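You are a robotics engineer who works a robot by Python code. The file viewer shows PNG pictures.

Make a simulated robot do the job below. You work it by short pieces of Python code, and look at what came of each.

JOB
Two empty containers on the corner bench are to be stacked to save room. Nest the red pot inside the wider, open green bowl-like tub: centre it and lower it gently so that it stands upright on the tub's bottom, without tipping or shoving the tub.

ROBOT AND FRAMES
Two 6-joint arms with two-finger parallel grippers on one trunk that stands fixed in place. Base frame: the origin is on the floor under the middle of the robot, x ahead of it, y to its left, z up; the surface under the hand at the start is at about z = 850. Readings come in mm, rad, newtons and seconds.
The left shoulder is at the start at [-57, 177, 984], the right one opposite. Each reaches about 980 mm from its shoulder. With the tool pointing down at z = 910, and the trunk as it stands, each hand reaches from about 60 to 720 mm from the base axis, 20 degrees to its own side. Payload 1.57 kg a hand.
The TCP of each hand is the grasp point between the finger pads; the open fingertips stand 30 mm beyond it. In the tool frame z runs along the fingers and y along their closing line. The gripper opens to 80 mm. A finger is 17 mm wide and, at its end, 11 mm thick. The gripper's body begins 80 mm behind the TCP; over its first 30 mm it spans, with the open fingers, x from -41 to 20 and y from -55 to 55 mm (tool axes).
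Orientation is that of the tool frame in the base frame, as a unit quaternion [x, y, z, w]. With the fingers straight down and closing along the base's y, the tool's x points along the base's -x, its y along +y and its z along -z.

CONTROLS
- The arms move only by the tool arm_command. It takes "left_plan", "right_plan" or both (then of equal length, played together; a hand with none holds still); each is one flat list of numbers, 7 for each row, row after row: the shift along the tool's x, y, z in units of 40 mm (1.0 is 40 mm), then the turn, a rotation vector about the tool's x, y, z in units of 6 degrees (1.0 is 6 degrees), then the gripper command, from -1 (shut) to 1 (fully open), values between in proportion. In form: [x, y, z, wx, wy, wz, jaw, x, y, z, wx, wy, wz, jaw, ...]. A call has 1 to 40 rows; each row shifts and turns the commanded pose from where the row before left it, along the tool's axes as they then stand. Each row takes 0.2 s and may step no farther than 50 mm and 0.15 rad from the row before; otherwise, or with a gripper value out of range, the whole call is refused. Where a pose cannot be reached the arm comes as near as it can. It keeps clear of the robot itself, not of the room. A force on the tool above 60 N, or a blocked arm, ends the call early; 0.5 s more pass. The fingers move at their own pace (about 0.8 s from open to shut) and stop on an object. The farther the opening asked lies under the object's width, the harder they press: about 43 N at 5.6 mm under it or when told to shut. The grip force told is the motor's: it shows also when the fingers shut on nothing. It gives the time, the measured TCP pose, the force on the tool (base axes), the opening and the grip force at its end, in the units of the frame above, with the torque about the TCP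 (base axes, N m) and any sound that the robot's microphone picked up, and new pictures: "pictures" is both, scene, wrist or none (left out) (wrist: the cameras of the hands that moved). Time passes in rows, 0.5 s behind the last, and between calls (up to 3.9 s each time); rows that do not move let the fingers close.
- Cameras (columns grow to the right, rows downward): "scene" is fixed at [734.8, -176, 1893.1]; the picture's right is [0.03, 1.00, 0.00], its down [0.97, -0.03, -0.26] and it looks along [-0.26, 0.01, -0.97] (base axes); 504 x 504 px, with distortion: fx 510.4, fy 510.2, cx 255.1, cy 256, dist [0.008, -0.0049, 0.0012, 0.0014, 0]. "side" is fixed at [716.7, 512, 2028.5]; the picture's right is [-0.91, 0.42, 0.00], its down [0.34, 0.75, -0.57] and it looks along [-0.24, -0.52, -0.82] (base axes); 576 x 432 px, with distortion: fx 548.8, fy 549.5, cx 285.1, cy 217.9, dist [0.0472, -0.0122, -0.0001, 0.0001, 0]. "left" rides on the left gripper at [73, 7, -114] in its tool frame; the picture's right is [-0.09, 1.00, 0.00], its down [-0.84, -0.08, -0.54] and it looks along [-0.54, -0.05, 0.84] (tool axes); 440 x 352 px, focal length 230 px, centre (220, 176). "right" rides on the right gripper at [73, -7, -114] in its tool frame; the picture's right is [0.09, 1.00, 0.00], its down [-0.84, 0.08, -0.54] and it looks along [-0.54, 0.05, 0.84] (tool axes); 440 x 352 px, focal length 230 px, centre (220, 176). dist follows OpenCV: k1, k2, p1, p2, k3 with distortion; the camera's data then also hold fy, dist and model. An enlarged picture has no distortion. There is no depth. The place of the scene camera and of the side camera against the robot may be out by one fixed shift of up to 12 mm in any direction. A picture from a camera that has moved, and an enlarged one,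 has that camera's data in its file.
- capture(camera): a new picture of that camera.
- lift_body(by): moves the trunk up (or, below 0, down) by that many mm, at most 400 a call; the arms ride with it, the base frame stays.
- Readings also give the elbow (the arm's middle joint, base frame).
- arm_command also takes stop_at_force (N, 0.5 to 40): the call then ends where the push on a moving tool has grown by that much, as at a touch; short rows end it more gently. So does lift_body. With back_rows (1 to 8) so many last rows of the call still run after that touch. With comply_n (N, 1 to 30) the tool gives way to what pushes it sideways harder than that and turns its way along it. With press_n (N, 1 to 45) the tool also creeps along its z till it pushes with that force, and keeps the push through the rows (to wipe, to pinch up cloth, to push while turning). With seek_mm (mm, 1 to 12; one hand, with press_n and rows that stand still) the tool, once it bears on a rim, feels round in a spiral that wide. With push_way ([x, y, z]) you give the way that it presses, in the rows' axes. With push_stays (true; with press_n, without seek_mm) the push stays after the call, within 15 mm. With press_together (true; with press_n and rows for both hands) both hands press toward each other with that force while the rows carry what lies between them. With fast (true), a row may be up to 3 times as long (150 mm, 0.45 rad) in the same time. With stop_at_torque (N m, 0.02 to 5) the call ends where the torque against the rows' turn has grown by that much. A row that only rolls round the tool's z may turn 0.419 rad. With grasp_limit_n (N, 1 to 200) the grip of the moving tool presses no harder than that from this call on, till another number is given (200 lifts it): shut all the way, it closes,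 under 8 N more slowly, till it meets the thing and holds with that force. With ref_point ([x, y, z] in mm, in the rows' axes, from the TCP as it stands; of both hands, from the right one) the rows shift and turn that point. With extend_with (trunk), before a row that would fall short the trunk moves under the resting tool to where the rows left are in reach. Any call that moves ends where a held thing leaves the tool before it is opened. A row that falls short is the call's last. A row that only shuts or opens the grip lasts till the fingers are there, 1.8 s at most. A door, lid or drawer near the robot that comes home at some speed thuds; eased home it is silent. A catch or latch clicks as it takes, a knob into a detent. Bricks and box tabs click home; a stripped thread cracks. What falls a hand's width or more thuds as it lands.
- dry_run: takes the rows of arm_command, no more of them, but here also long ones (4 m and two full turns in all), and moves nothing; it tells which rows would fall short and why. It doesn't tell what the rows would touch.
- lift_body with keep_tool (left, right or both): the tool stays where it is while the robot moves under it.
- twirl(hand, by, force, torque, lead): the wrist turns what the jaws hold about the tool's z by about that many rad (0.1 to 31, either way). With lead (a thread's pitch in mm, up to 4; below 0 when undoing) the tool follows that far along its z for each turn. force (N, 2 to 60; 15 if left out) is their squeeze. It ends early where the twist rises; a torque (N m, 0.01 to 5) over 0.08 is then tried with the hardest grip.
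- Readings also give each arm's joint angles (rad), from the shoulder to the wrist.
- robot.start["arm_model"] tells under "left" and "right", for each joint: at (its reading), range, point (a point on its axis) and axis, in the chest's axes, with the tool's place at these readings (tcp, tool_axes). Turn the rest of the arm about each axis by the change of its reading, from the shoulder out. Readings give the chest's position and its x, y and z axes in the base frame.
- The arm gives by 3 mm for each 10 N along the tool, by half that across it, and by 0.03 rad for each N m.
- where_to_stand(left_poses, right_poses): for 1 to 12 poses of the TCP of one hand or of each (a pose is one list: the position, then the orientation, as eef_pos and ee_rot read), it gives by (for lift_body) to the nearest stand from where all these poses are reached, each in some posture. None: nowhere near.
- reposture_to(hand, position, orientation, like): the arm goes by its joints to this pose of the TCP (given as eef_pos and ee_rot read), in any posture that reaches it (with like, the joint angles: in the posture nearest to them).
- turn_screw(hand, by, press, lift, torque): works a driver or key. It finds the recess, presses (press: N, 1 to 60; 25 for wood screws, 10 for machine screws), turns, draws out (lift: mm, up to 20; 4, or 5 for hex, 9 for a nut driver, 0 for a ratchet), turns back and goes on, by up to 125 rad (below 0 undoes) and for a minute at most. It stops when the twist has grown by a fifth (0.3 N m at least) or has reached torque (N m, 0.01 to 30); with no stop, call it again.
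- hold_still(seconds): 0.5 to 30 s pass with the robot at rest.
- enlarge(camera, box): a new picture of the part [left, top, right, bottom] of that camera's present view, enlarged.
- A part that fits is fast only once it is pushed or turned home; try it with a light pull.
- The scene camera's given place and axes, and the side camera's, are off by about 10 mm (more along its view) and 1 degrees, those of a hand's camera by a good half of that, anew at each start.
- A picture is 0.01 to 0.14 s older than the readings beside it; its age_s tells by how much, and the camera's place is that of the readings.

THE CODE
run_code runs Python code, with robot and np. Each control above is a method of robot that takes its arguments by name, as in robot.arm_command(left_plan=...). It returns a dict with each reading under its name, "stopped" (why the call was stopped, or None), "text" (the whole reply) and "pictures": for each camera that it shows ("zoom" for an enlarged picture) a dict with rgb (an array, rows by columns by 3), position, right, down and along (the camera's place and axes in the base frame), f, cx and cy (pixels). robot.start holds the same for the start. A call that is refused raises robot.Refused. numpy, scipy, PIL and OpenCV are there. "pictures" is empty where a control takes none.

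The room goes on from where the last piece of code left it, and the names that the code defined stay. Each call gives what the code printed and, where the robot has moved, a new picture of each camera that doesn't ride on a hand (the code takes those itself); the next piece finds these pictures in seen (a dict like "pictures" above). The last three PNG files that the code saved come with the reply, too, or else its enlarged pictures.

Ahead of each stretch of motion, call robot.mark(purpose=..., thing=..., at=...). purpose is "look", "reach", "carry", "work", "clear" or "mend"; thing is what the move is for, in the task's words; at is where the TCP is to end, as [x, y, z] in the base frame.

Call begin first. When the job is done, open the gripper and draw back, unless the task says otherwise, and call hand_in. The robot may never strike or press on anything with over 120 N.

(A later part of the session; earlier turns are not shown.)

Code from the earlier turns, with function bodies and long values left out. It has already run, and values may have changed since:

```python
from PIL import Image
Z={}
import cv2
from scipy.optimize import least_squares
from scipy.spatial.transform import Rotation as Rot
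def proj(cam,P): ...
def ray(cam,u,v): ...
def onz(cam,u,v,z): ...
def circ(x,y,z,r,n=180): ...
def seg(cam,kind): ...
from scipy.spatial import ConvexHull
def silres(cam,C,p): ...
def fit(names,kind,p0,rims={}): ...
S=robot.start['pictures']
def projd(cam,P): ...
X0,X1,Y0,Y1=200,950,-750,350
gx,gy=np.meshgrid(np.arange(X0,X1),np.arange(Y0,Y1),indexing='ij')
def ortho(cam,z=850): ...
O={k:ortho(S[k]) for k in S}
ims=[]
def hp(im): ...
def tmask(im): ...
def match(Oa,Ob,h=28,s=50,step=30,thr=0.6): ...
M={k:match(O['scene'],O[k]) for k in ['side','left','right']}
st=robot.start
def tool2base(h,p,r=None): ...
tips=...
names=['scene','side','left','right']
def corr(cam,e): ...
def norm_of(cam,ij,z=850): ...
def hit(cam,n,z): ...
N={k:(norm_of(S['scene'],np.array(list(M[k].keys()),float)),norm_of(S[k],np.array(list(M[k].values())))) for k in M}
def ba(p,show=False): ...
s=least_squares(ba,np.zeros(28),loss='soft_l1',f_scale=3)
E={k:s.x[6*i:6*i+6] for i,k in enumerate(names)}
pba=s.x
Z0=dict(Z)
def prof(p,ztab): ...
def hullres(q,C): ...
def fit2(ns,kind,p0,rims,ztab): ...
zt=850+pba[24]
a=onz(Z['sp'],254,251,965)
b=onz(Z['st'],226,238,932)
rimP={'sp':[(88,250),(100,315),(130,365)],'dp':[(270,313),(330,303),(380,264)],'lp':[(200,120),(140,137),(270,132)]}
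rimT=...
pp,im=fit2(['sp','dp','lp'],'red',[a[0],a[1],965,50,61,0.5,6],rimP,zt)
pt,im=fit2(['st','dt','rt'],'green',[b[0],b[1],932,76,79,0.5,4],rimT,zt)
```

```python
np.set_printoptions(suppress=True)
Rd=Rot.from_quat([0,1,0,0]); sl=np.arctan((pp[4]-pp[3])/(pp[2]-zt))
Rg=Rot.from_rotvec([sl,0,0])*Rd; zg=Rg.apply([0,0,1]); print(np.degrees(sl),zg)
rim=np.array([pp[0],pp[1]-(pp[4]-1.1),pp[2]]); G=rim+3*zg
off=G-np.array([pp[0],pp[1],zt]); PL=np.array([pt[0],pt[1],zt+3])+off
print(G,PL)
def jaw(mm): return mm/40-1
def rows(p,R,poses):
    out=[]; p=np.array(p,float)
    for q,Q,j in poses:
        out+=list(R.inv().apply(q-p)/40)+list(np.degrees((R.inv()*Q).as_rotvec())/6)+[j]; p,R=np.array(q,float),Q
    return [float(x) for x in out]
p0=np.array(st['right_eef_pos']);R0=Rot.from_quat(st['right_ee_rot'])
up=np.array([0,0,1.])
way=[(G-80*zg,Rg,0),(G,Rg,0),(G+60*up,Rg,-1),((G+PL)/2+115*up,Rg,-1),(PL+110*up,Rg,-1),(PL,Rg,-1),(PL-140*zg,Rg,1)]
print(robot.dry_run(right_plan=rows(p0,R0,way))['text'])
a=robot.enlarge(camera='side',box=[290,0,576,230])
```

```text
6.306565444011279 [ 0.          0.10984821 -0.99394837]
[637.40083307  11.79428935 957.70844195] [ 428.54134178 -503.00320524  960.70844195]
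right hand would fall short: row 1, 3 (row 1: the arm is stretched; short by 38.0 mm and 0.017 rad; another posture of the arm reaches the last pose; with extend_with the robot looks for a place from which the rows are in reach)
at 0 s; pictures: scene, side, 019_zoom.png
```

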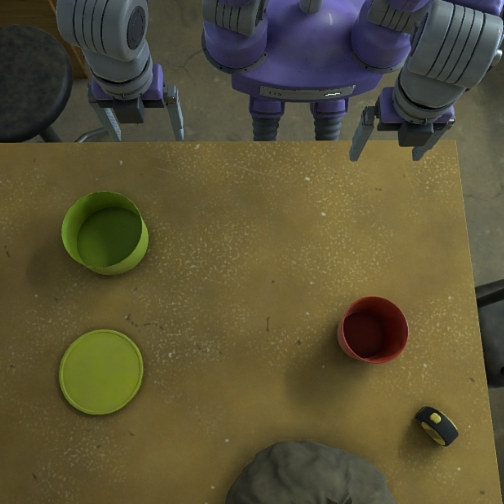

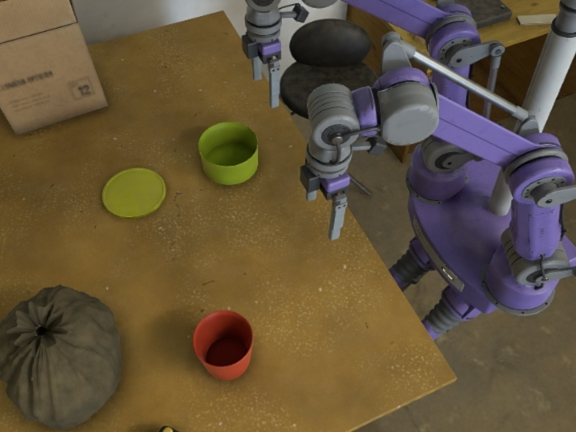

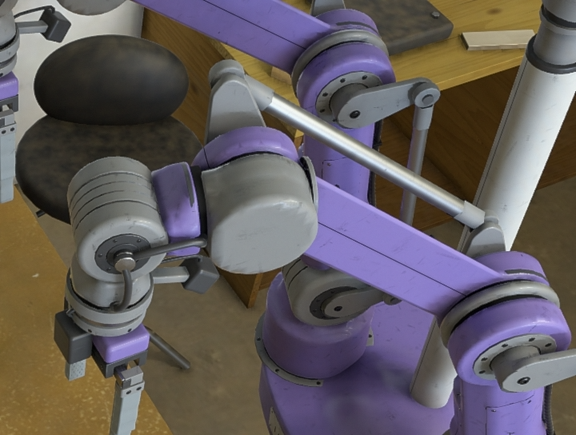

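```python
from scipy.spatial.transform import Slerp
from scipy.special import comb
az=np.radians(45)
Rg=Rot.from_rotvec([0,0,-az])*Rot.from_rotvec([sl,0,0])*Rd; zg=Rg.apply([0,0,1])
u=np.array([-np.sin(az),-np.cos(az),0])
rim=np.array([pp[0],pp[1],pp[2]])+u*(pp[4]-1.1); G=rim+3*zg
off=G-np.array([pp[0],pp[1],zt]); PL=np.array([pt[0],pt[1],zt+3])+off
print(G,PL,zg)
def bez(ctrl,n):
    ctrl=np.array(ctrl,float); k=len(ctrl)-1; t=np.linspace(0,1,600)
    B=sum(comb(k,i)*((1-t)**(k-i)*t**i)[:,None]*ctrl[i] for i in range(k+1))
    L=np.r_[0,np.cumsum(np.linalg.norm(np.diff(B,axis=0),axis=1))]
    s=(1-np.cos(np.pi*np.arange(1,n+1)/n))/2
    return np.stack([np.interp(s*L[-1],L,B[:,i]) for i in range(3)],1),s
def path(ctrl,Ra,Rb,ja,jb,n):
    P,s=bez(ctrl,n); sp=Slerp([0,1],Rot.concatenate([Ra,Rb]))
    return [(P[i],sp(min(1,s[i])),ja+(jb-ja)*s[i]) for i in range(n)]
PRE=G-60*zg
wr=path([p0,p0+[110,165,-50],PRE-90*zg,PRE],R0,Rg,1,jaw(40),18)
l0=np.array(st['left_eef_pos']);RL=Rot.from_quat(st['left_ee_rot'])
wl=path([l0,l0+[0,125,0]],RL,RL,1,1,10); wl+=[wl[-1]]*8
rp,lp_=rows(p0,R0,wr),rows(l0,RL,wl)
print(np.linalg.norm(np.array(rp).reshape(-1,7)[:,:3],axis=1).max()*40)
print(robot.dry_run(right_plan=rp,left_plan=lp_)['text'])
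print('left still:',robot.dry_run(right_plan=rp)['text'])
way=[(PRE,Rg,0),(G,Rg,0),(G+60*up,Rg,-1),((G+PL)/2+115*up,Rg,-1),(PL+110*up,Rg,-1),(PL,Rg,-1),(PL-140*zg,Rg,1)]
print(robot.dry_run(right_plan=rows(p0,R0,way),left_plan=rows(l0,RL,[wl[-1]]*7))['text'])
```

```text
[595.00705021  29.35436918 957.70844195] [ 386.14755892 -485.44312542  960.70844195] [ 0.07767441  0.07767441 -0.99394837]
40.84232526080112
every row is in reach
left still: right hand would fall short: row 14, 15, 16, 17 (row 14: the arm would meet the other arm; short by 29.0 mm and 0.052 rad; the last pose is in reach with the trunk moved by 50.0 mm; with extend_with the robot looks for a place from which the rows are in reach)
every row is in reach
at 0 s; pictures: scene, side
```

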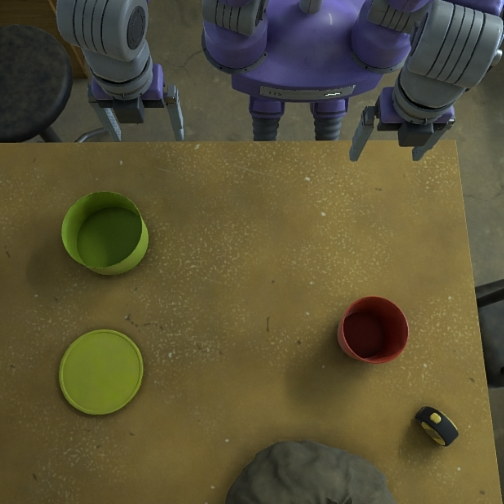

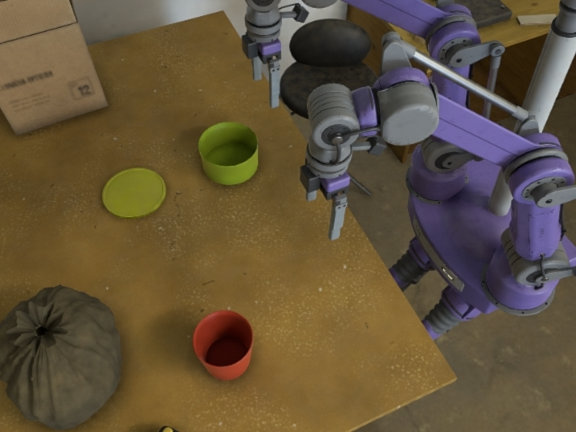

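```python
robot.mark(purpose='reach',thing='red pot',at=[float(x) for x in G])
r=robot.arm_command(right_plan=rp,left_plan=lp_,pictures='wrist'); print(r['text'])
print(PRE, np.degrees((Rg.inv()*Rot.from_quat(r['right_ee_rot'])).as_rotvec()))
def over(cam,Ps,k=2):
    im=cv2.resize(cam['rgb'],None,fx=k,fy=k,interpolation=cv2.INTER_CUBIC)
    for P,col in Ps:
        for q in proj(cam,P)*k:
            if np.abs(q).max()<5000: cv2.circle(im,(int(q[0]),int(q[1])),1,col,-1)
    return im
cpre=corr(r['pictures']['right'],E['right']); rpre=r
Image.fromarray(over(cpre,[(circ(pp[0],pp[1],pp[2],pp[4]),(255,255,255)),(circ(pp[0],pp[1],zt,pp[3]),(0,255,255)),(rim,(0,0,255))])).save('g.png')
```

```text
t: 4.0
left_eef_pos: [410.9, 164.5, 1245.8]
left_ee_rot: [0.001, 1.0, -0.001, 0.001]
left_contact_force: [0.1, 1.0, 0.7]
left_moment: [-0.02, 0.01, 0.01]
left_opening: 80.1
left_grasp_force: 0.1
left_joint angles: [-0.028, 0.155, 0.0, 0.855, -0.003, 1.421, 0.028]
left_elbow: [43.3, 177.0, 1309.8]
right_eef_pos: [590.6, 25.1, 1016.1]
right_ee_rot: [0.38, 0.923, 0.051, 0.021]
right_contact_force: [0.2, -0.4, 0.2]
right_moment: [0.02, 0.02, -0.03]
right_opening: 39.9
right_grasp_force: 0.0
right_joint angles: [-0.305, 0.644, 0.0, 1.353, 0.007, 1.332, 1.08]
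right_elbow: [181.5, -116.3, 1226.0]
left joints allow a turn about the tool's z of: [2.967, -2.967]
right joints allow a turn about the tool's z of: [1.92, -4.014]
trunk travel left (down, up): [-267.0, 61.0]
chest position: [-87.9, -0.0, 987.7]
chest axes: [[0.9889, 0.0, -0.1487], [0.0, 1.0, 0.0], [0.1487, 0.0, 0.9889]]
[ 590.34658549   24.69390445 1017.34534443] [-0.01885622  0.02671607 -0.24450029]
at 4 s; pictures: scene, side, g.png
```

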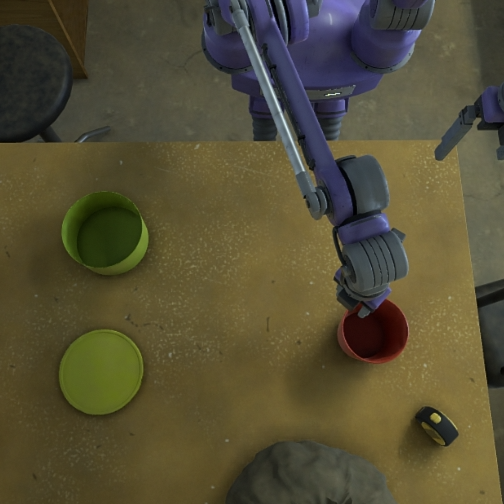

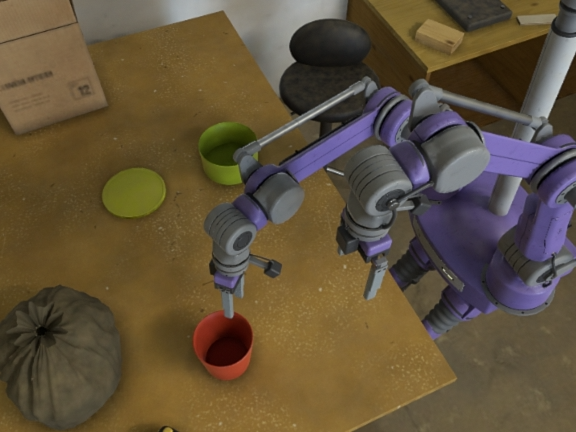

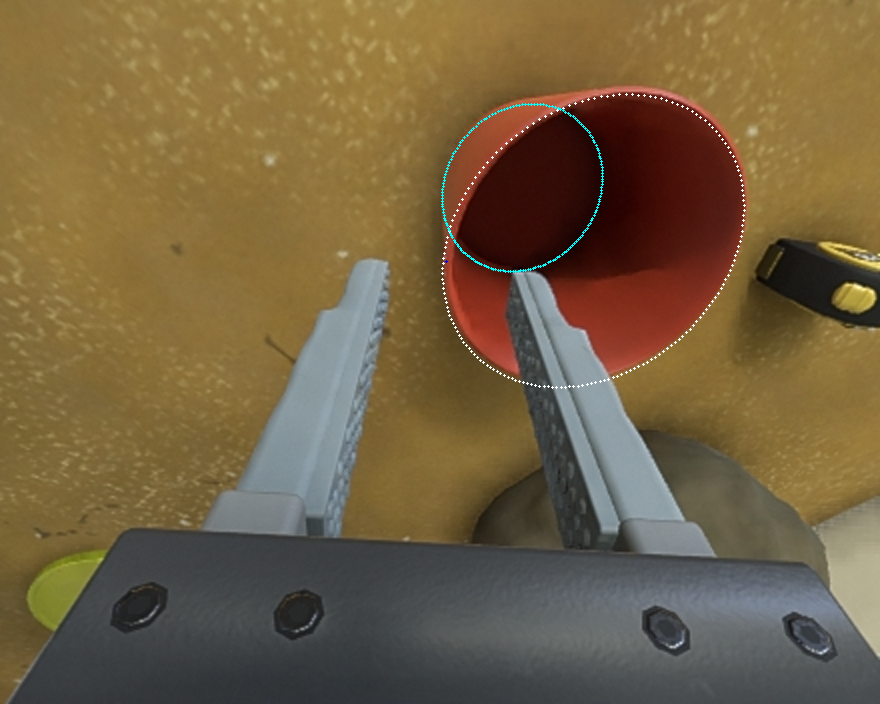

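```python
C=seg(cpre,'red'); C=C[np.abs(hullres(proj(cpre,prof(pp,zt)),C))<5]
s=least_squares(lambda d:hullres(proj(cpre,prof(pp,zt)+np.r_[d,0]),C),[0.1,0.1],loss='cauchy'); d=np.r_[s.x,0]; print(d)
assert np.linalg.norm(d)<5
G2=G+d
wr=path([PRE,G2],Rg,Rg,jaw(40),jaw(24),6)+[(G2,Rg,-1)]
r=robot.arm_command(right_plan=rows(PRE,Rg,wr),pictures='wrist'); print(r['text'])
cg=corr(r['pictures']['right'],E['right']); rg=r
Image.fromarray(over(cg,[(circ(pp[0],pp[1],pp[2],pp[4])+d,(255,255,255)),(circ(pp[0],pp[1],zt,pp[3])+d,(0,255,255))])).save('g.png')
```

```text
[-1.40853204  1.61468543  0.        ]
t: 6.1
left_eef_pos: [410.8, 164.5, 1245.8]
left_ee_rot: [0.001, 1.0, -0.001, 0.001]
left_contact_force: [0.3, 1.0, 0.9]
left_moment: [-0.01, 0.01, 0.01]
left_opening: 80.1
left_grasp_force: 0.1
left_joint angles: [-0.028, 0.155, 0.0, 0.855, -0.003, 1.421, 0.028]
left_elbow: [43.3, 177.0, 1309.8]
right_eef_pos: [593.9, 32.1, 957.7]
right_ee_rot: [0.38, 0.923, 0.052, 0.02]
right_contact_force: [-0.4, -0.5, 1.6]
right_moment: [0.04, 0.0, 0.03]
right_opening: 3.2
right_grasp_force: 43.3
right_joint angles: [-0.309, 0.665, 0.0, 1.525, 0.007, 1.332, 1.084]
right_elbow: [181.0, -112.7, 1221.5]
right joints allow a turn about the tool's z of: [1.92, -4.014]
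trunk travel left (down, up): [-267.0, 61.0]
chest position: [-87.9, -0.0, 987.7]
chest axes: [[0.9889, 0.0, -0.1487], [0.0, 1.0, 0.0], [0.1487, 0.0, 0.9889]]
at 6 s; pictures: scene, side, g.png
```

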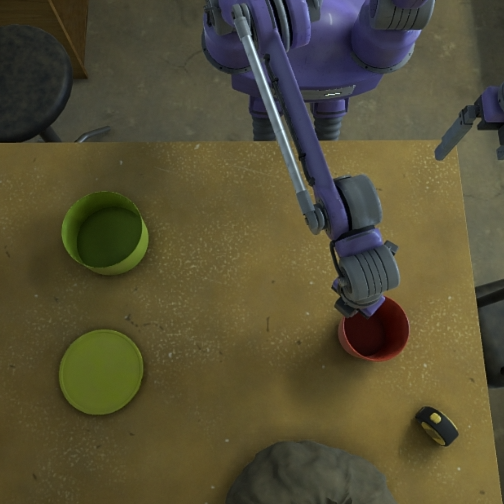

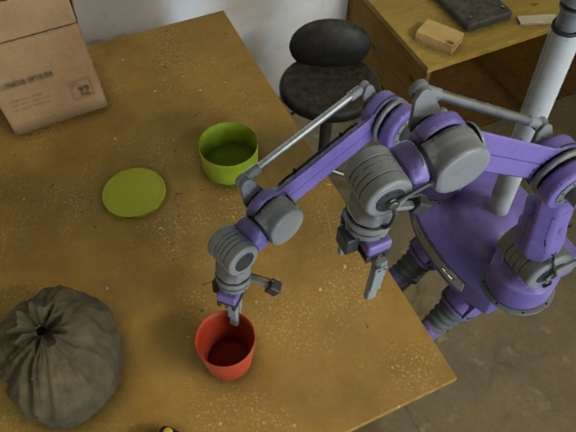

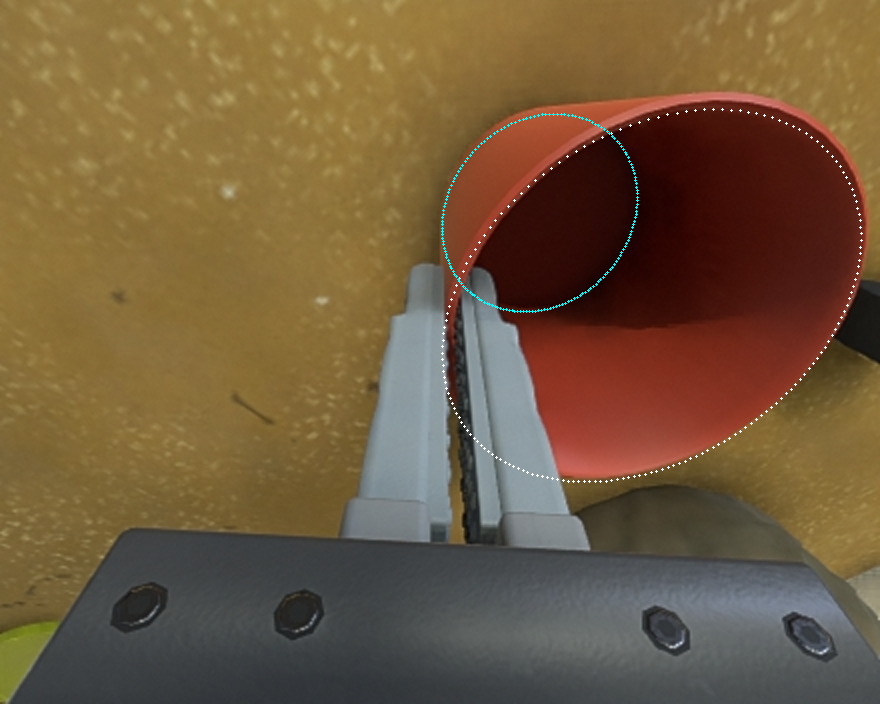

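```python
HOV=PL+np.array([1.5,-1.5,105])
wr=path([G2,G2+[0,0,120],G2+[-90,-130,135],HOV+[10,25,30],HOV],Rg,Rg,-1,-1,26)
print(np.array([w[0] for w in wr]).round(0))
rp=rows(G2,Rg,wr); t=robot.dry_run(right_plan=rp)['text']; print(t)
assert 'every row is in reach' in t
robot.mark(purpose='carry',thing='red pot',at=[float(x) for x in PL])
r=robot.arm_command(right_plan=rp,pictures='wrist'); print(r['text']); rh=r
ch=corr(r['pictures']['right'],E['right'])
Image.fromarray(over(ch,[(circ(pt[0],pt[1],pt[2],pt[4]),(255,255,255)),(circ(pt[0],pt[1],zt,pt[3]),(0,255,255))])).save('g.png')
```

```text
[[ 594.   31.  960.]
 [ 593.   31.  967.]
 [ 593.   29.  978.]
 [ 590.   26.  992.]
 [ 586.   18. 1009.]
 [ 578.    4. 1026.]
 [ 568.  -15. 1040.]
 [ 556.  -40. 1052.]
 [ 543.  -67. 1061.]
 [ 529.  -97. 1069.]
 [ 516. -130. 1074.]
 [ 502. -163. 1079.]
 [ 488. -198. 1082.]
 [ 475. -233. 1084.]
 [ 462. -267. 1085.]
 [ 450. -301. 1085.]
 [ 439. -333. 1085.]
 [ 429. -363. 1084.]
 [ 419. -390. 1083.]
 [ 411. -415. 1081.]
 [ 404. -437. 1079.]
 [ 398. -455. 1076.]
 [ 393. -470. 1073.]
 [ 390. -480. 1070.]
 [ 388. -485. 1067.]
 [ 388. -487. 1066.]]
every row is in reach
t: 8.7
left_eef_pos: [410.6, 165.3, 1246.6]
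left_ee_rot: [0.001, 1.0, -0.001, 0.001]
left_contact_force: [0.7, -0.8, 0.0]
left_moment: [0.05, 0.0, -0.03]
left_opening: 80.1
left_grasp_force: 0.0
left_joint angles: [-0.028, 0.155, 0.0, 0.855, -0.003, 1.421, 0.026]
left_elbow: [43.3, 177.0, 1309.8]
right_eef_pos: [511.5, -136.9, 1075.6]
right_ee_rot: [0.38, 0.923, 0.053, 0.022]
right_contact_force: [-0.1, -0.5, 0.5]
right_moment: [0.01, 0.02, 0.03]
right_opening: 0.0
right_grasp_force: 33.2
right_joint angles: [-0.044, 0.262, 0.0, 1.389, 0.073, 1.339, 0.81]
right_elbow: [81.2, -173.7, 1298.2]
right joints allow a turn about the tool's z of: [2.094, -3.665]
trunk travel left (down, up): [-267.0, 61.0]
chest position: [-88.3, -0.4, 987.7]
chest axes: [[0.989, 0.0002, -0.1482], [-0.0001, 1.0, 0.0005], [0.1482, -0.0005, 0.989]]
stopped in row 12 (right hand): the held thing left the tool; the commanded pose is now the measured one
at 9 s; pictures: scene, side, g.png
```

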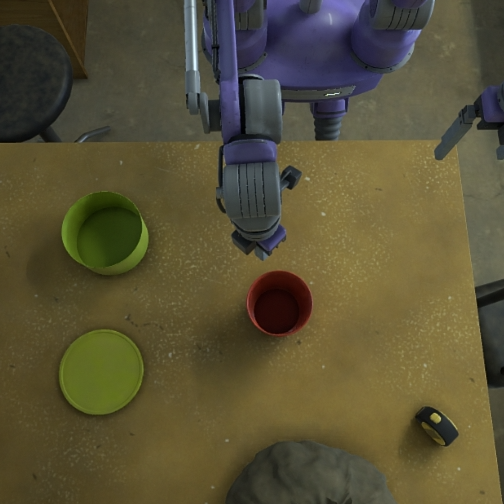

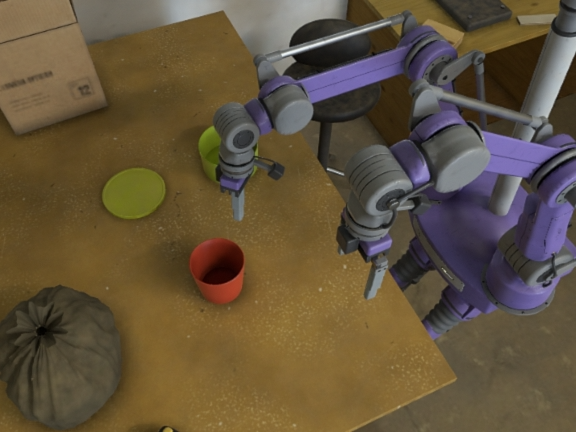

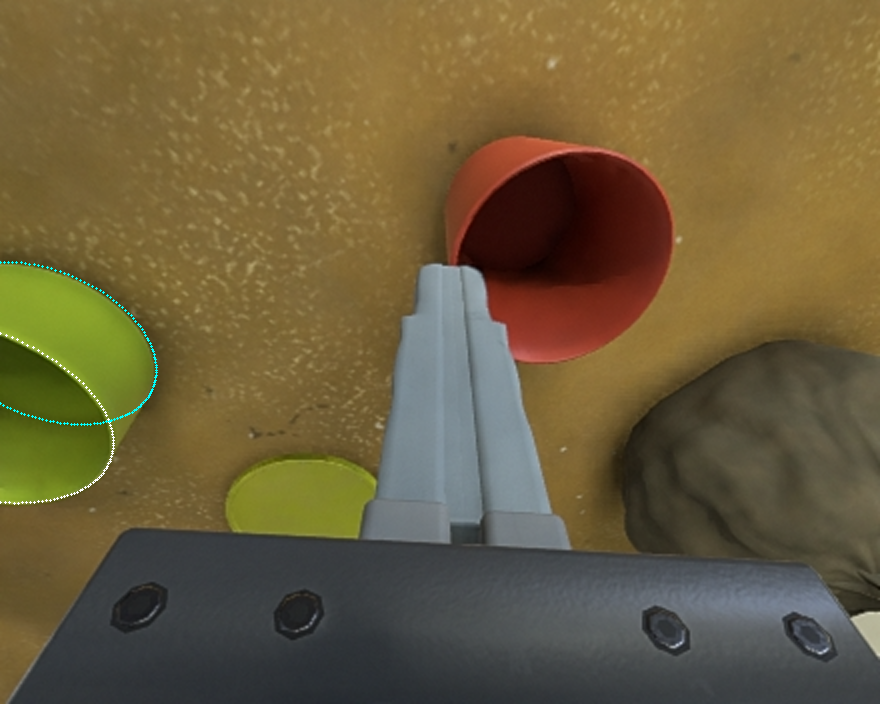

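```python
rnow=rh
for n,c,b in [('sp2','scene',[230,255,330,355]),('dp2','side',[168,220,268,320]),('rp2','right',[200,55,365,187])]:
    Z[n]=corr(robot.enlarge(camera=c,box=b)['pictures']['zoom'],E[c])
a=onz(corr(seen['scene'],E['scene']),280,303,961);print(a)
pp2,im=fit2(['sp2','dp2','rp2'],'red',[a[0],a[1],961,49.2,61.4,0.1,1],{},zt);print(pp2.round(1));Image.fromarray(im).save('e.png')
# finger profile in tool frame
Rt=Rot.from_quat(rpre['right_ee_rot']); Pt=np.array(rpre['right_eef_pos'])
for uv in [(385,262),(355,263),(340,307),(322,311),(290,380),(238,491),(325,515),(306,500)]:
    o=Rt.inv().apply(cpre['position']-Pt); dd=Rt.inv().apply(ray(cpre,uv[0]/2,uv[1]/2)); print(uv,(o+dd*(8.5-o[0])/dd[0]).round(1))
a=robot.enlarge(camera='right',box=[140,125,320,280])['pictures']['zoom']['rgb']
b=robot.capture(camera='left')['pictures']['left']['rgb']
Image.fromarray(np.hstack([a,b])).resize((1760,704)).save('f.png')
```

```text
[ 586.14563377 -100.9357811   961.        ]
[ 584.6 -103.8  960.3   49.7   61.5   -0.     0.    -0.8   -0.5    0.3
   -0.3    0.5   -0.2]
(385, 262) [  8.5 -21.5  29. ]
(355, 263) [  8.5 -30.9  26.2]
(340, 307) [  8.5 -30.   -4.5]
(322, 311) [  8.5 -34.1  -7.4]
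(290, 380) [  8.5 -34.  -37.7]
(238, 491) [  8.5 -34.  -66.3]
(325, 515) [  8.5 -20.1 -69.7]
(306, 500) [  8.5 -23.5 -67.2]
at 9 s; pictures: e.png, f.png
```

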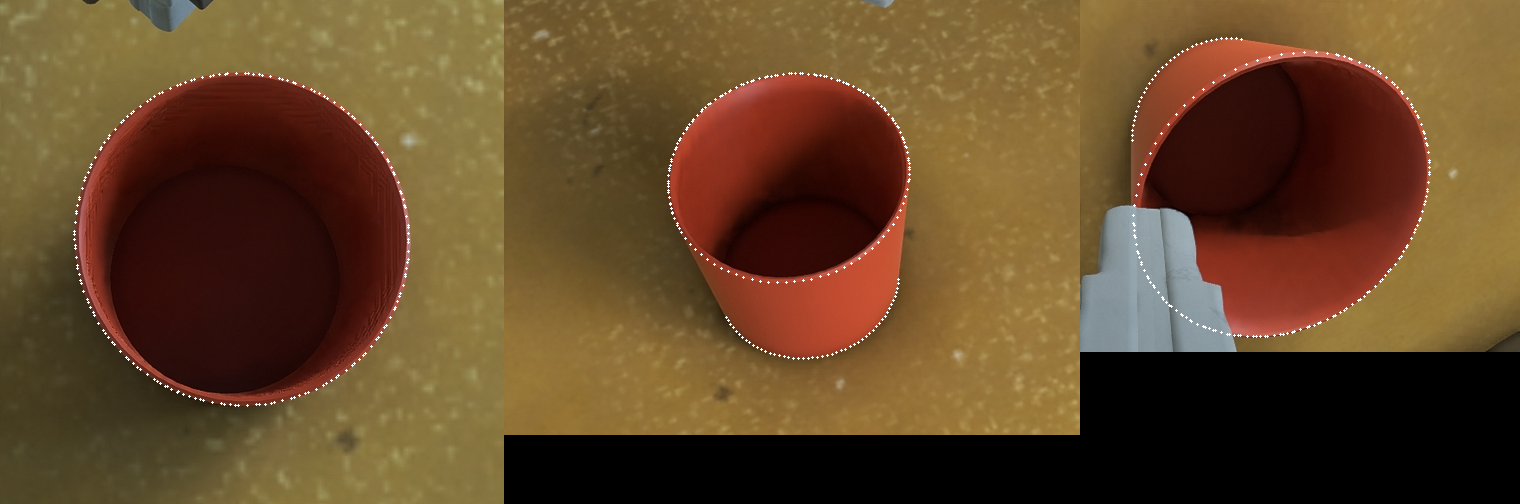

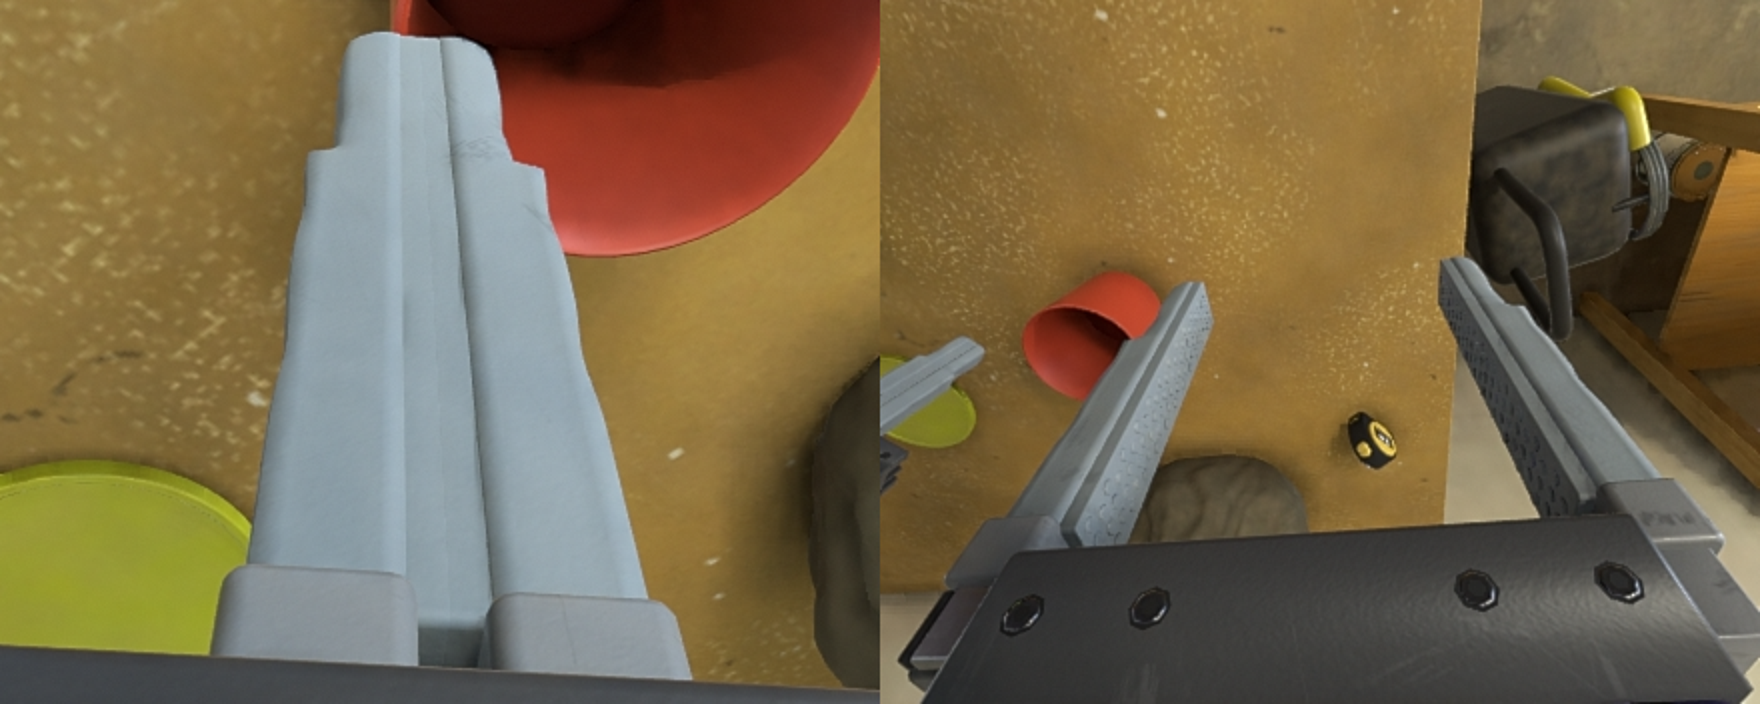

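```python
pc=np.array(rh['right_eef_pos']);Rc=Rot.from_quat(rh['right_ee_rot'])
c2=np.array([pp2[0]-0.7,pp2[1]+0.7,960.7])
G3=c2+u*(pp[4]-1.4)+30*zg; print(G3)
wr=path([pc,G3-105*zg,G3-90*zg,G3],Rc,Rg,0,0,14)
js=[22,36]+[36]*9+[32,28,24]
wr=[(w[0],w[1],jaw(j)) for w,j in zip(wr,js)]
print(np.array([w[0] for w in wr]).round(0))
robot.mark(purpose='mend',thing='red pot',at=[float(x) for x in G3])
r=robot.arm_command(right_plan=rows(pc,Rc,wr),pictures='wrist'); print(r['text']); r3=r
c3=corr(r['pictures']['right'],E['right'])
Image.fromarray(over(c3,[(circ(c2[0],c2[1],pp[2],pp[4]),(255,255,255)),(circ(c2[0],c2[1],zt,pp[3]),(0,255,255))])).save('g.png')
```

```text
[ 543.85318526 -143.14308153  930.88154876]
[[ 512. -137. 1074.]
 [ 515. -139. 1069.]
 [ 519. -141. 1062.]
 [ 525. -144. 1051.]
 [ 530. -147. 1038.]
 [ 534. -148. 1023.]
 [ 537. -148. 1006.]
 [ 539. -147.  989.]
 [ 540. -146.  974.]
 [ 542. -145.  959.]
 [ 543. -144.  947.]
 [ 543. -144.  938.]
 [ 544. -143.  933.]
 [ 544. -143.  931.]]
t: 12.2
left_eef_pos: [411.9, 165.7, 1246.6]
left_ee_rot: [0.001, 1.0, -0.001, 0.001]
left_contact_force: [0.8, 0.5, 0.2]
left_moment: [-0.01, -0.01, 0.01]
left_opening: 80.1
left_grasp_force: 0.1
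left_joint angles: [-0.028, 0.155, 0.0, 0.855, -0.003, 1.421, 0.028]
left_elbow: [43.3, 177.0, 1309.8]
right_eef_pos: [544.5, -143.9, 930.8]
right_ee_rot: [0.38, 0.923, 0.051, 0.018]
right_contact_force: [0.0, 0.1, -0.1]
right_moment: [0.03, 0.0, -0.01]
right_opening: 24.2
right_grasp_force: 0.1
right_joint angles: [-0.028, 0.431, 0.0, 1.763, 0.077, 1.347, 0.794]
right_elbow: [132.0, -172.7, 1271.0]
right joints allow a turn about the tool's z of: [2.094, -3.665]
trunk travel left (down, up): [-267.0, 61.0]
chest position: [-87.9, -0.0, 987.7]
chest axes: [[0.9889, 0.0, -0.1487], [0.0, 1.0, 0.0], [0.1487, 0.0, 0.9889]]
at 12 s; pictures: scene, side, g.png
```

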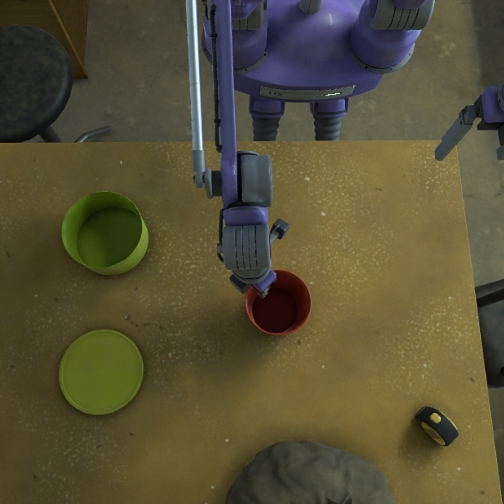

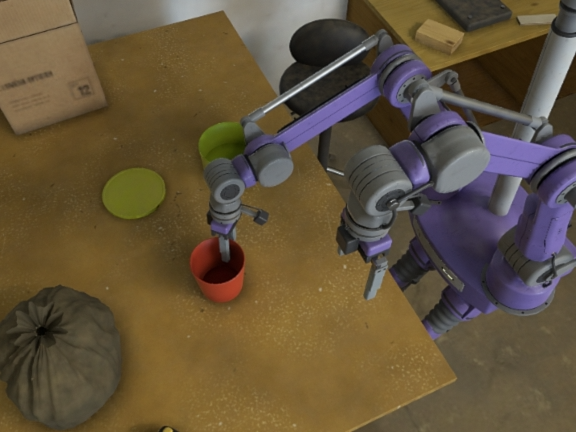

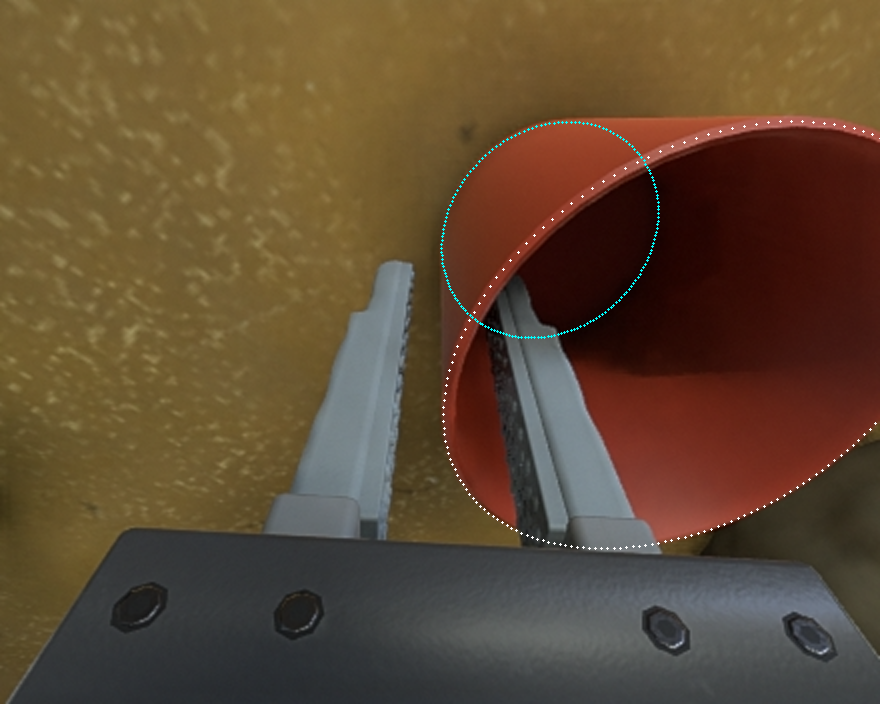

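```python
L1=G3+15*up
wr=[(G3,Rg,-1)]*2+path([G3,L1],Rg,Rg,-1,-1,4)+[(L1,Rg,-1)]*3
r=robot.arm_command(right_plan=rows(G3,Rg,wr),pictures='wrist'); print(r['text']); r4=r
def potpts(x):
    P=prof([0,0,110.4,49.3,61.4,0,0.01],0.)
    return Rot.from_rotvec(np.radians([x[3],x[4],0])).apply(P)+x[:3]
def potrim(x): return Rot.from_rotvec(np.radians([x[3],x[4],0])).apply(circ(0,0,110.4,61.4))+x[:3]
def fitpot(r,x0,fn='g.png',extra=[]):
    cams=[corr(r['pictures']['right'],E['right'])]
    for c in ['scene','side']:
        q=projd(corr(S[c],E[c]),np.array(x0[:3])+55*up)[0]
        cams.append(corr(robot.enlarge(camera=c,box=[int(q[0]-55),int(q[1]-55),int(q[0]+55),int(q[1]+55)])['pictures']['zoom'],E[c]))
    Cs=[]
    for cam in cams:
        im=cam['rgb'].astype(float); m=((im[...,0]>1.65*im[...,1])&(im[...,0]>25)).astype(np.uint8); m=cv2.morphologyEx(m,cv2.MORPH_OPEN,np.ones((3,3),np.uint8))
        cs=[c[:,0,:] for c in cv2.findContours(m,cv2.RETR_EXTERNAL,cv2.CHAIN_APPROX_NONE)[0] if cv2.contourArea(c)>300]
        if not cs: Cs.append(np.zeros((0,2))); continue
        C=np.vstack(cs)+0.5; C=C[hullres(C,C)>-1.2]; h,w=m.shape
        Cs.append(C[(C[:,0]>2)&(C[:,1]>2)&(C[:,0]<w-2)&(C[:,1]<h-2)][::3])
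    f=lambda x:np.concatenate([hullres(proj(c,potpts(x)),C) for c,C in zip(cams,Cs) if len(C)])
    x=least_squares(f,np.array(x0,float),loss='soft_l1').x; x=least_squares(f,x,loss='cauchy').x
    ims=[]
    for c in cams:
        P=potpts(x); P=P[ConvexHull(proj(c,P)).vertices]
        im=over(c,[(P,(0,255,255)),(potrim(x)[::2],(255,255,255))]+extra,1); pad=np.zeros((504,im.shape[1],3),np.uint8); pad[:im.shape[0]]=im; ims.append(pad)
    Image.fromarray(np.hstack(ims)).save(fn)
    print('pot',x.round(2),'bottom in tool',Rot.from_quat(r['right_ee_rot']).inv().apply(x[:3]-np.array(r['right_eef_pos'])).round(1))
    return x
x4=fitpot(r,[c2[0],c2[1],zt+15,0.1,0.1])
```

```text
t: 14.6
left_eef_pos: [412.0, 165.7, 1246.6]
left_ee_rot: [0.001, 1.0, -0.001, 0.001]
left_contact_force: [0.5, 0.0, -0.6]
left_mean force: [-0.02, -0.08, 0.19]
left_moment: [0.0, 0.05, 0.04]
left_opening: 80.1
left_grasp_force: 0.0
left_joint angles: [-0.028, 0.155, 0.0, 0.855, -0.003, 1.421, 0.028]
left_elbow: [43.3, 177.0, 1309.8]
right_eef_pos: [544.2, -142.5, 945.4]
right_ee_rot: [0.38, 0.923, 0.051, 0.018]
right_contact_force: [0.5, 0.2, -0.9]
right_mean force: [-0.06, 0.13, -0.82]
right_moment: [-0.06, 0.04, 0.0]
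right_opening: 2.1
right_grasp_force: 43.3
right_joint angles: [-0.028, 0.421, 0.0, 1.723, 0.077, 1.349, 0.796]
right_elbow: [126.9, -171.9, 1271.2]
right joints allow a turn about the tool's z of: [2.094, -3.665]
trunk travel left (down, up): [-267.0, 61.0]
chest position: [-87.8, -0.0, 987.7]
chest axes: [[0.9889, 0.0, -0.1487], [0.0, 1.0, 0.0], [0.1487, 0.0, 0.9889]]
pot [ 584.39 -103.17  865.18    0.98   -0.03] bottom in tool [-1.3 47.2 85.8]
at 15 s; pictures: scene, side, g.png
```

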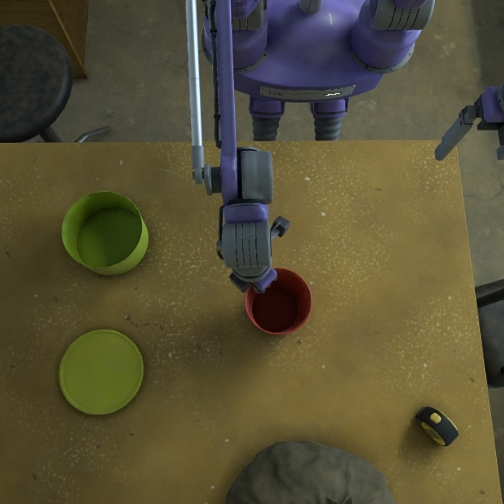

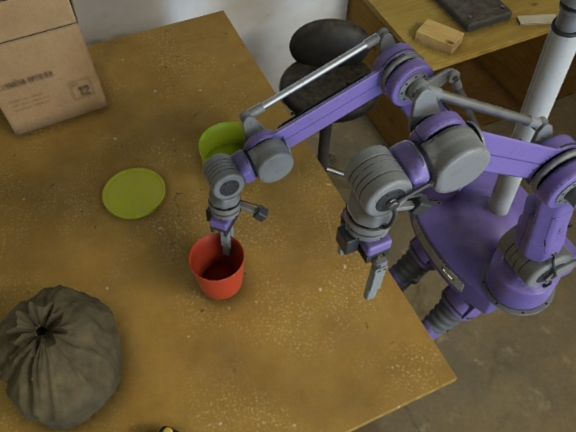

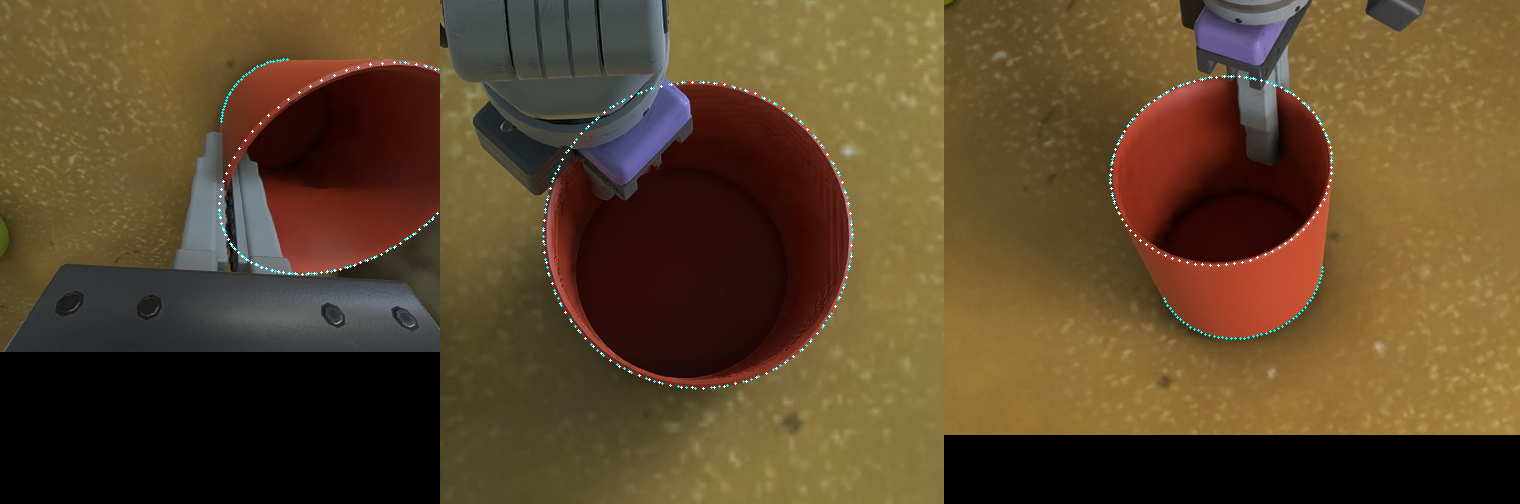

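```python
off=np.array(r4['right_eef_pos'])-x4[:3]
PL=np.array([pt[0],pt[1],zt+2.5])+off; HOV=PL+100*up; print(PL)
wr=path([L1,L1+[-10,-25,90],HOV+[60,130,15],HOV+[5,10,12],HOV],Rg,Rg,-1,-1,30)
for w in wr[::2]:
    b=w[0]-off; print(round(np.linalg.norm(b[:2]-pt[:2])),round(b[2]-pt[2]),end=' | ')
    assert np.linalg.norm(b[:2]-pt[:2])>170 or b[2]-pt[2]>17
rp=rows(L1,Rg,wr); t=robot.dry_run(right_plan=rp)['text']; print(t)
assert 'every row is in reach' in t
robot.mark(purpose='carry',thing='red pot',at=[float(x) for x in PL])
r=robot.arm_command(right_plan=rp,pictures='wrist'); print(r['text']); r5=r
x5=fitpot(r,list(np.array(r['right_eef_pos'])-off)+[0.1,0.1],extra=[(circ(pt[0],pt[1],pt[2],pt[4],90),(255,0,255))])
```

```text
[ 388.3486534  -482.38308667  932.98771165]
373 -66 | 370 -58 | 360 -43 | 342 -26 | 315 -11 | 281 2 | 242 13 | 201 20 | 159 25 | 119 28 | 82 29 | 51 28 | 26 27 | 9 24 | 1 21 | every row is in reach
t: 21.0
left_eef_pos: [412.0, 165.6, 1246.6]
left_ee_rot: [0.001, 1.0, -0.001, 0.001]
left_contact_force: [0.6, -0.6, 0.1]
left_moment: [0.0, 0.0, 0.01]
left_opening: 80.1
left_grasp_force: 0.0
left_joint angles: [-0.028, 0.155, 0.0, 0.855, -0.003, 1.421, 0.028]
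left_elbow: [43.3, 177.0, 1309.8]
right_eef_pos: [389.8, -481.6, 1032.1]
right_ee_rot: [0.384, 0.922, 0.048, 0.019]
right_contact_force: [0.0, -0.4, 0.3]
right_moment: [-0.03, 0.04, -0.03]
right_opening: 2.1
right_grasp_force: 42.8
right_joint angles: [0.695, 0.255, 0.0, 1.581, 0.201, 1.449, 0.077]
right_elbow: [60.8, -231.8, 1300.5]
right joints allow a turn about the tool's z of: [2.793, -2.967]
trunk travel left (down, up): [-267.0, 61.0]
chest position: [-87.8, -0.0, 987.7]
chest axes: [[0.9889, 0.0, -0.1488], [0.0, 1.0, 0.0], [0.1488, 0.0, 0.9889]]
pot [ 429.26 -443.44  952.71   -0.62    0.05] bottom in tool [-0.9 46.4 84.6]
at 21 s; pictures: scene, side, g.png
```

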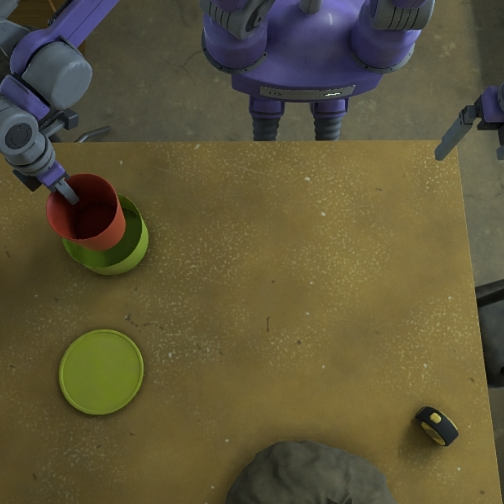

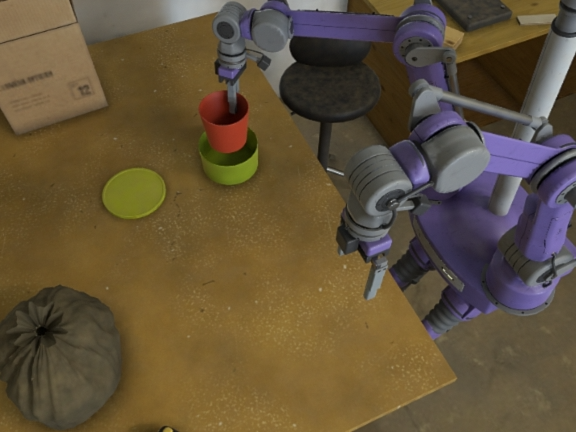

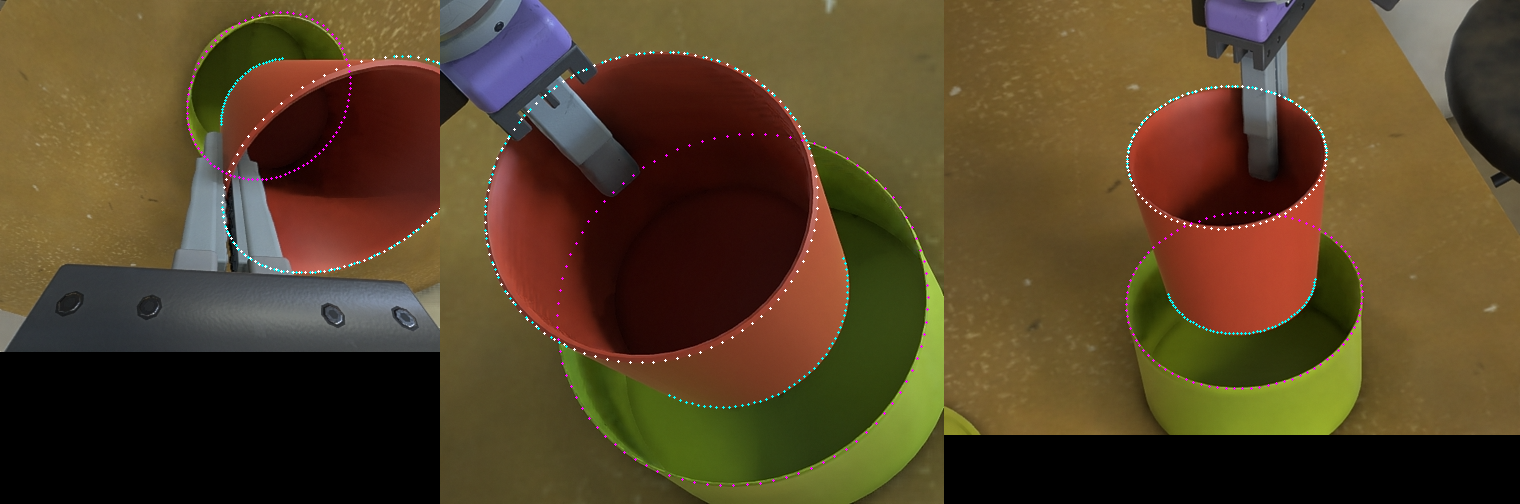

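```python
dz=list(np.arange(5,91,5))+[93,95.5,97.5,99,100.2,101.4,102.6,103.8]
dxy=np.r_[pt[:2]-x5[:2],0]
wr=[(HOV+dxy*min(1,z/25)-z*up,Rg,-1) for z in dz]
r=robot.arm_command(right_plan=rows(HOV,Rg,wr),stop_at_force=3,pictures='wrist'); print(r['text']); r6=r
x6=fitpot(r,list(np.array(r['right_eef_pos'])-off)+[0.1,0.1],extra=[(circ(pt[0],pt[1],pt[2],pt[4],90),(255,0,255))])
```

```text
t: 26.1
left_eef_pos: [411.9, 165.7, 1246.6]
left_ee_rot: [0.001, 1.0, -0.001, 0.001]
left_contact_force: [-0.4, -1.1, -0.7]
left_moment: [0.01, 0.01, 0.02]
left_opening: 80.1
left_grasp_force: 0.0
left_joint angles: [-0.028, 0.155, 0.0, 0.855, -0.003, 1.421, 0.028]
left_elbow: [43.3, 177.0, 1309.8]
right_eef_pos: [388.7, -481.4, 935.0]
right_ee_rot: [0.384, 0.922, 0.049, 0.019]
right_contact_force: [-0.1, -0.5, 0.0]
right_moment: [0.02, 0.02, 0.0]
right_opening: 2.1
right_grasp_force: 42.8
right_joint angles: [0.675, 0.326, 0.0, 1.868, 0.199, 1.445, 0.096]
right_elbow: [73.1, -245.8, 1293.0]
right joints allow a turn about the tool's z of: [2.793, -2.967]
trunk travel left (down, up): [-267.0, 61.0]
chest position: [-87.9, -0.0, 987.7]
chest axes: [[0.9889, 0.0, -0.1487], [0.0, 1.0, 0.0], [0.1487, 0.0, 0.9889]]
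stopped in row 23 (right hand): the force on the tool changed by as much as was asked; the commanded pose now lies on the row's line, as far along as the tool got
pot [ 416.07 -455.31  859.1    -8.95    7.72] bottom in tool [-1.  29.6 79.4]
at 26 s; pictures: scene, side, g.png
```

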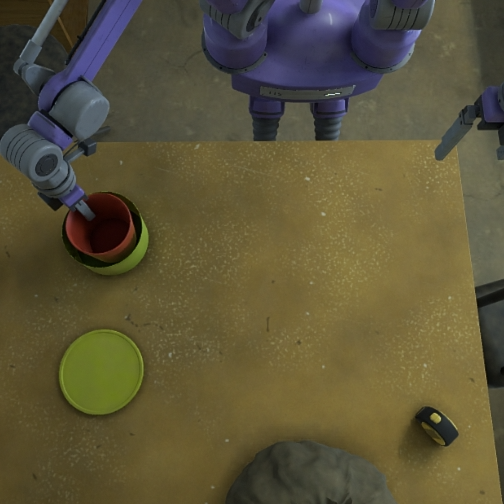

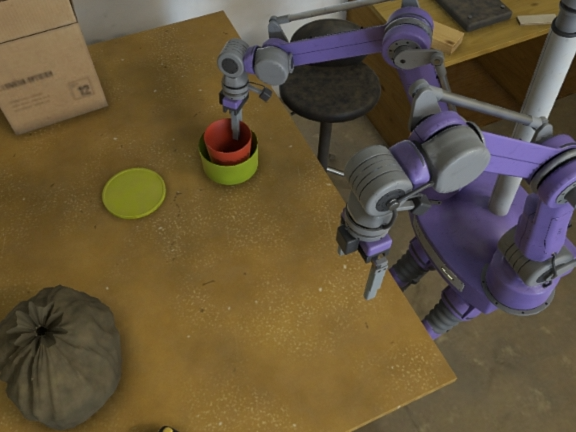

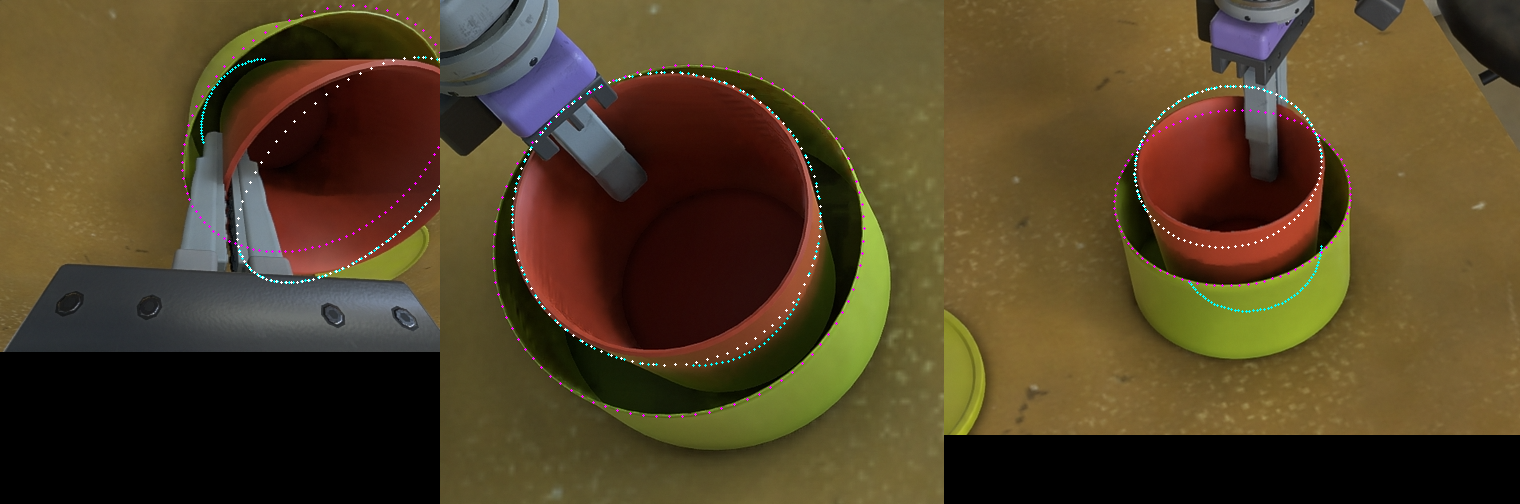

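```python
xb=np.r_[np.array(r6['right_eef_pos'])-off,0,0]; print(xb, pt[:2])
def check(xb,fn='g.png'):
    ims=[]
    for c,b in [('scene',[55,180,160,285]),('side',[180,105,280,205])]:
        cam=corr(robot.enlarge(camera=c,box=b)['pictures']['zoom'],E[c])
        im=over(cam,[(potrim(xb)[::2],(255,255,255)),(circ(xb[0],xb[1],xb[2],49.3,60),(0,255,255)),(circ(pt[0],pt[1],pt[2],pt[4],90),(255,0,255))],1)
        pad=np.zeros((504,im.shape[1],3),np.uint8); pad[:im.shape[0]]=im; ims.append(pad)
    Image.fromarray(np.hstack(ims)).resize((1620,756),Image.LANCZOS).save(fn)
check(xb)
```

```text
[ 428.89268839 -442.06625589  854.77654275    0.            0.        ] [ 428.54134178 -443.04934256]
at 26 s; pictures: g.png
```

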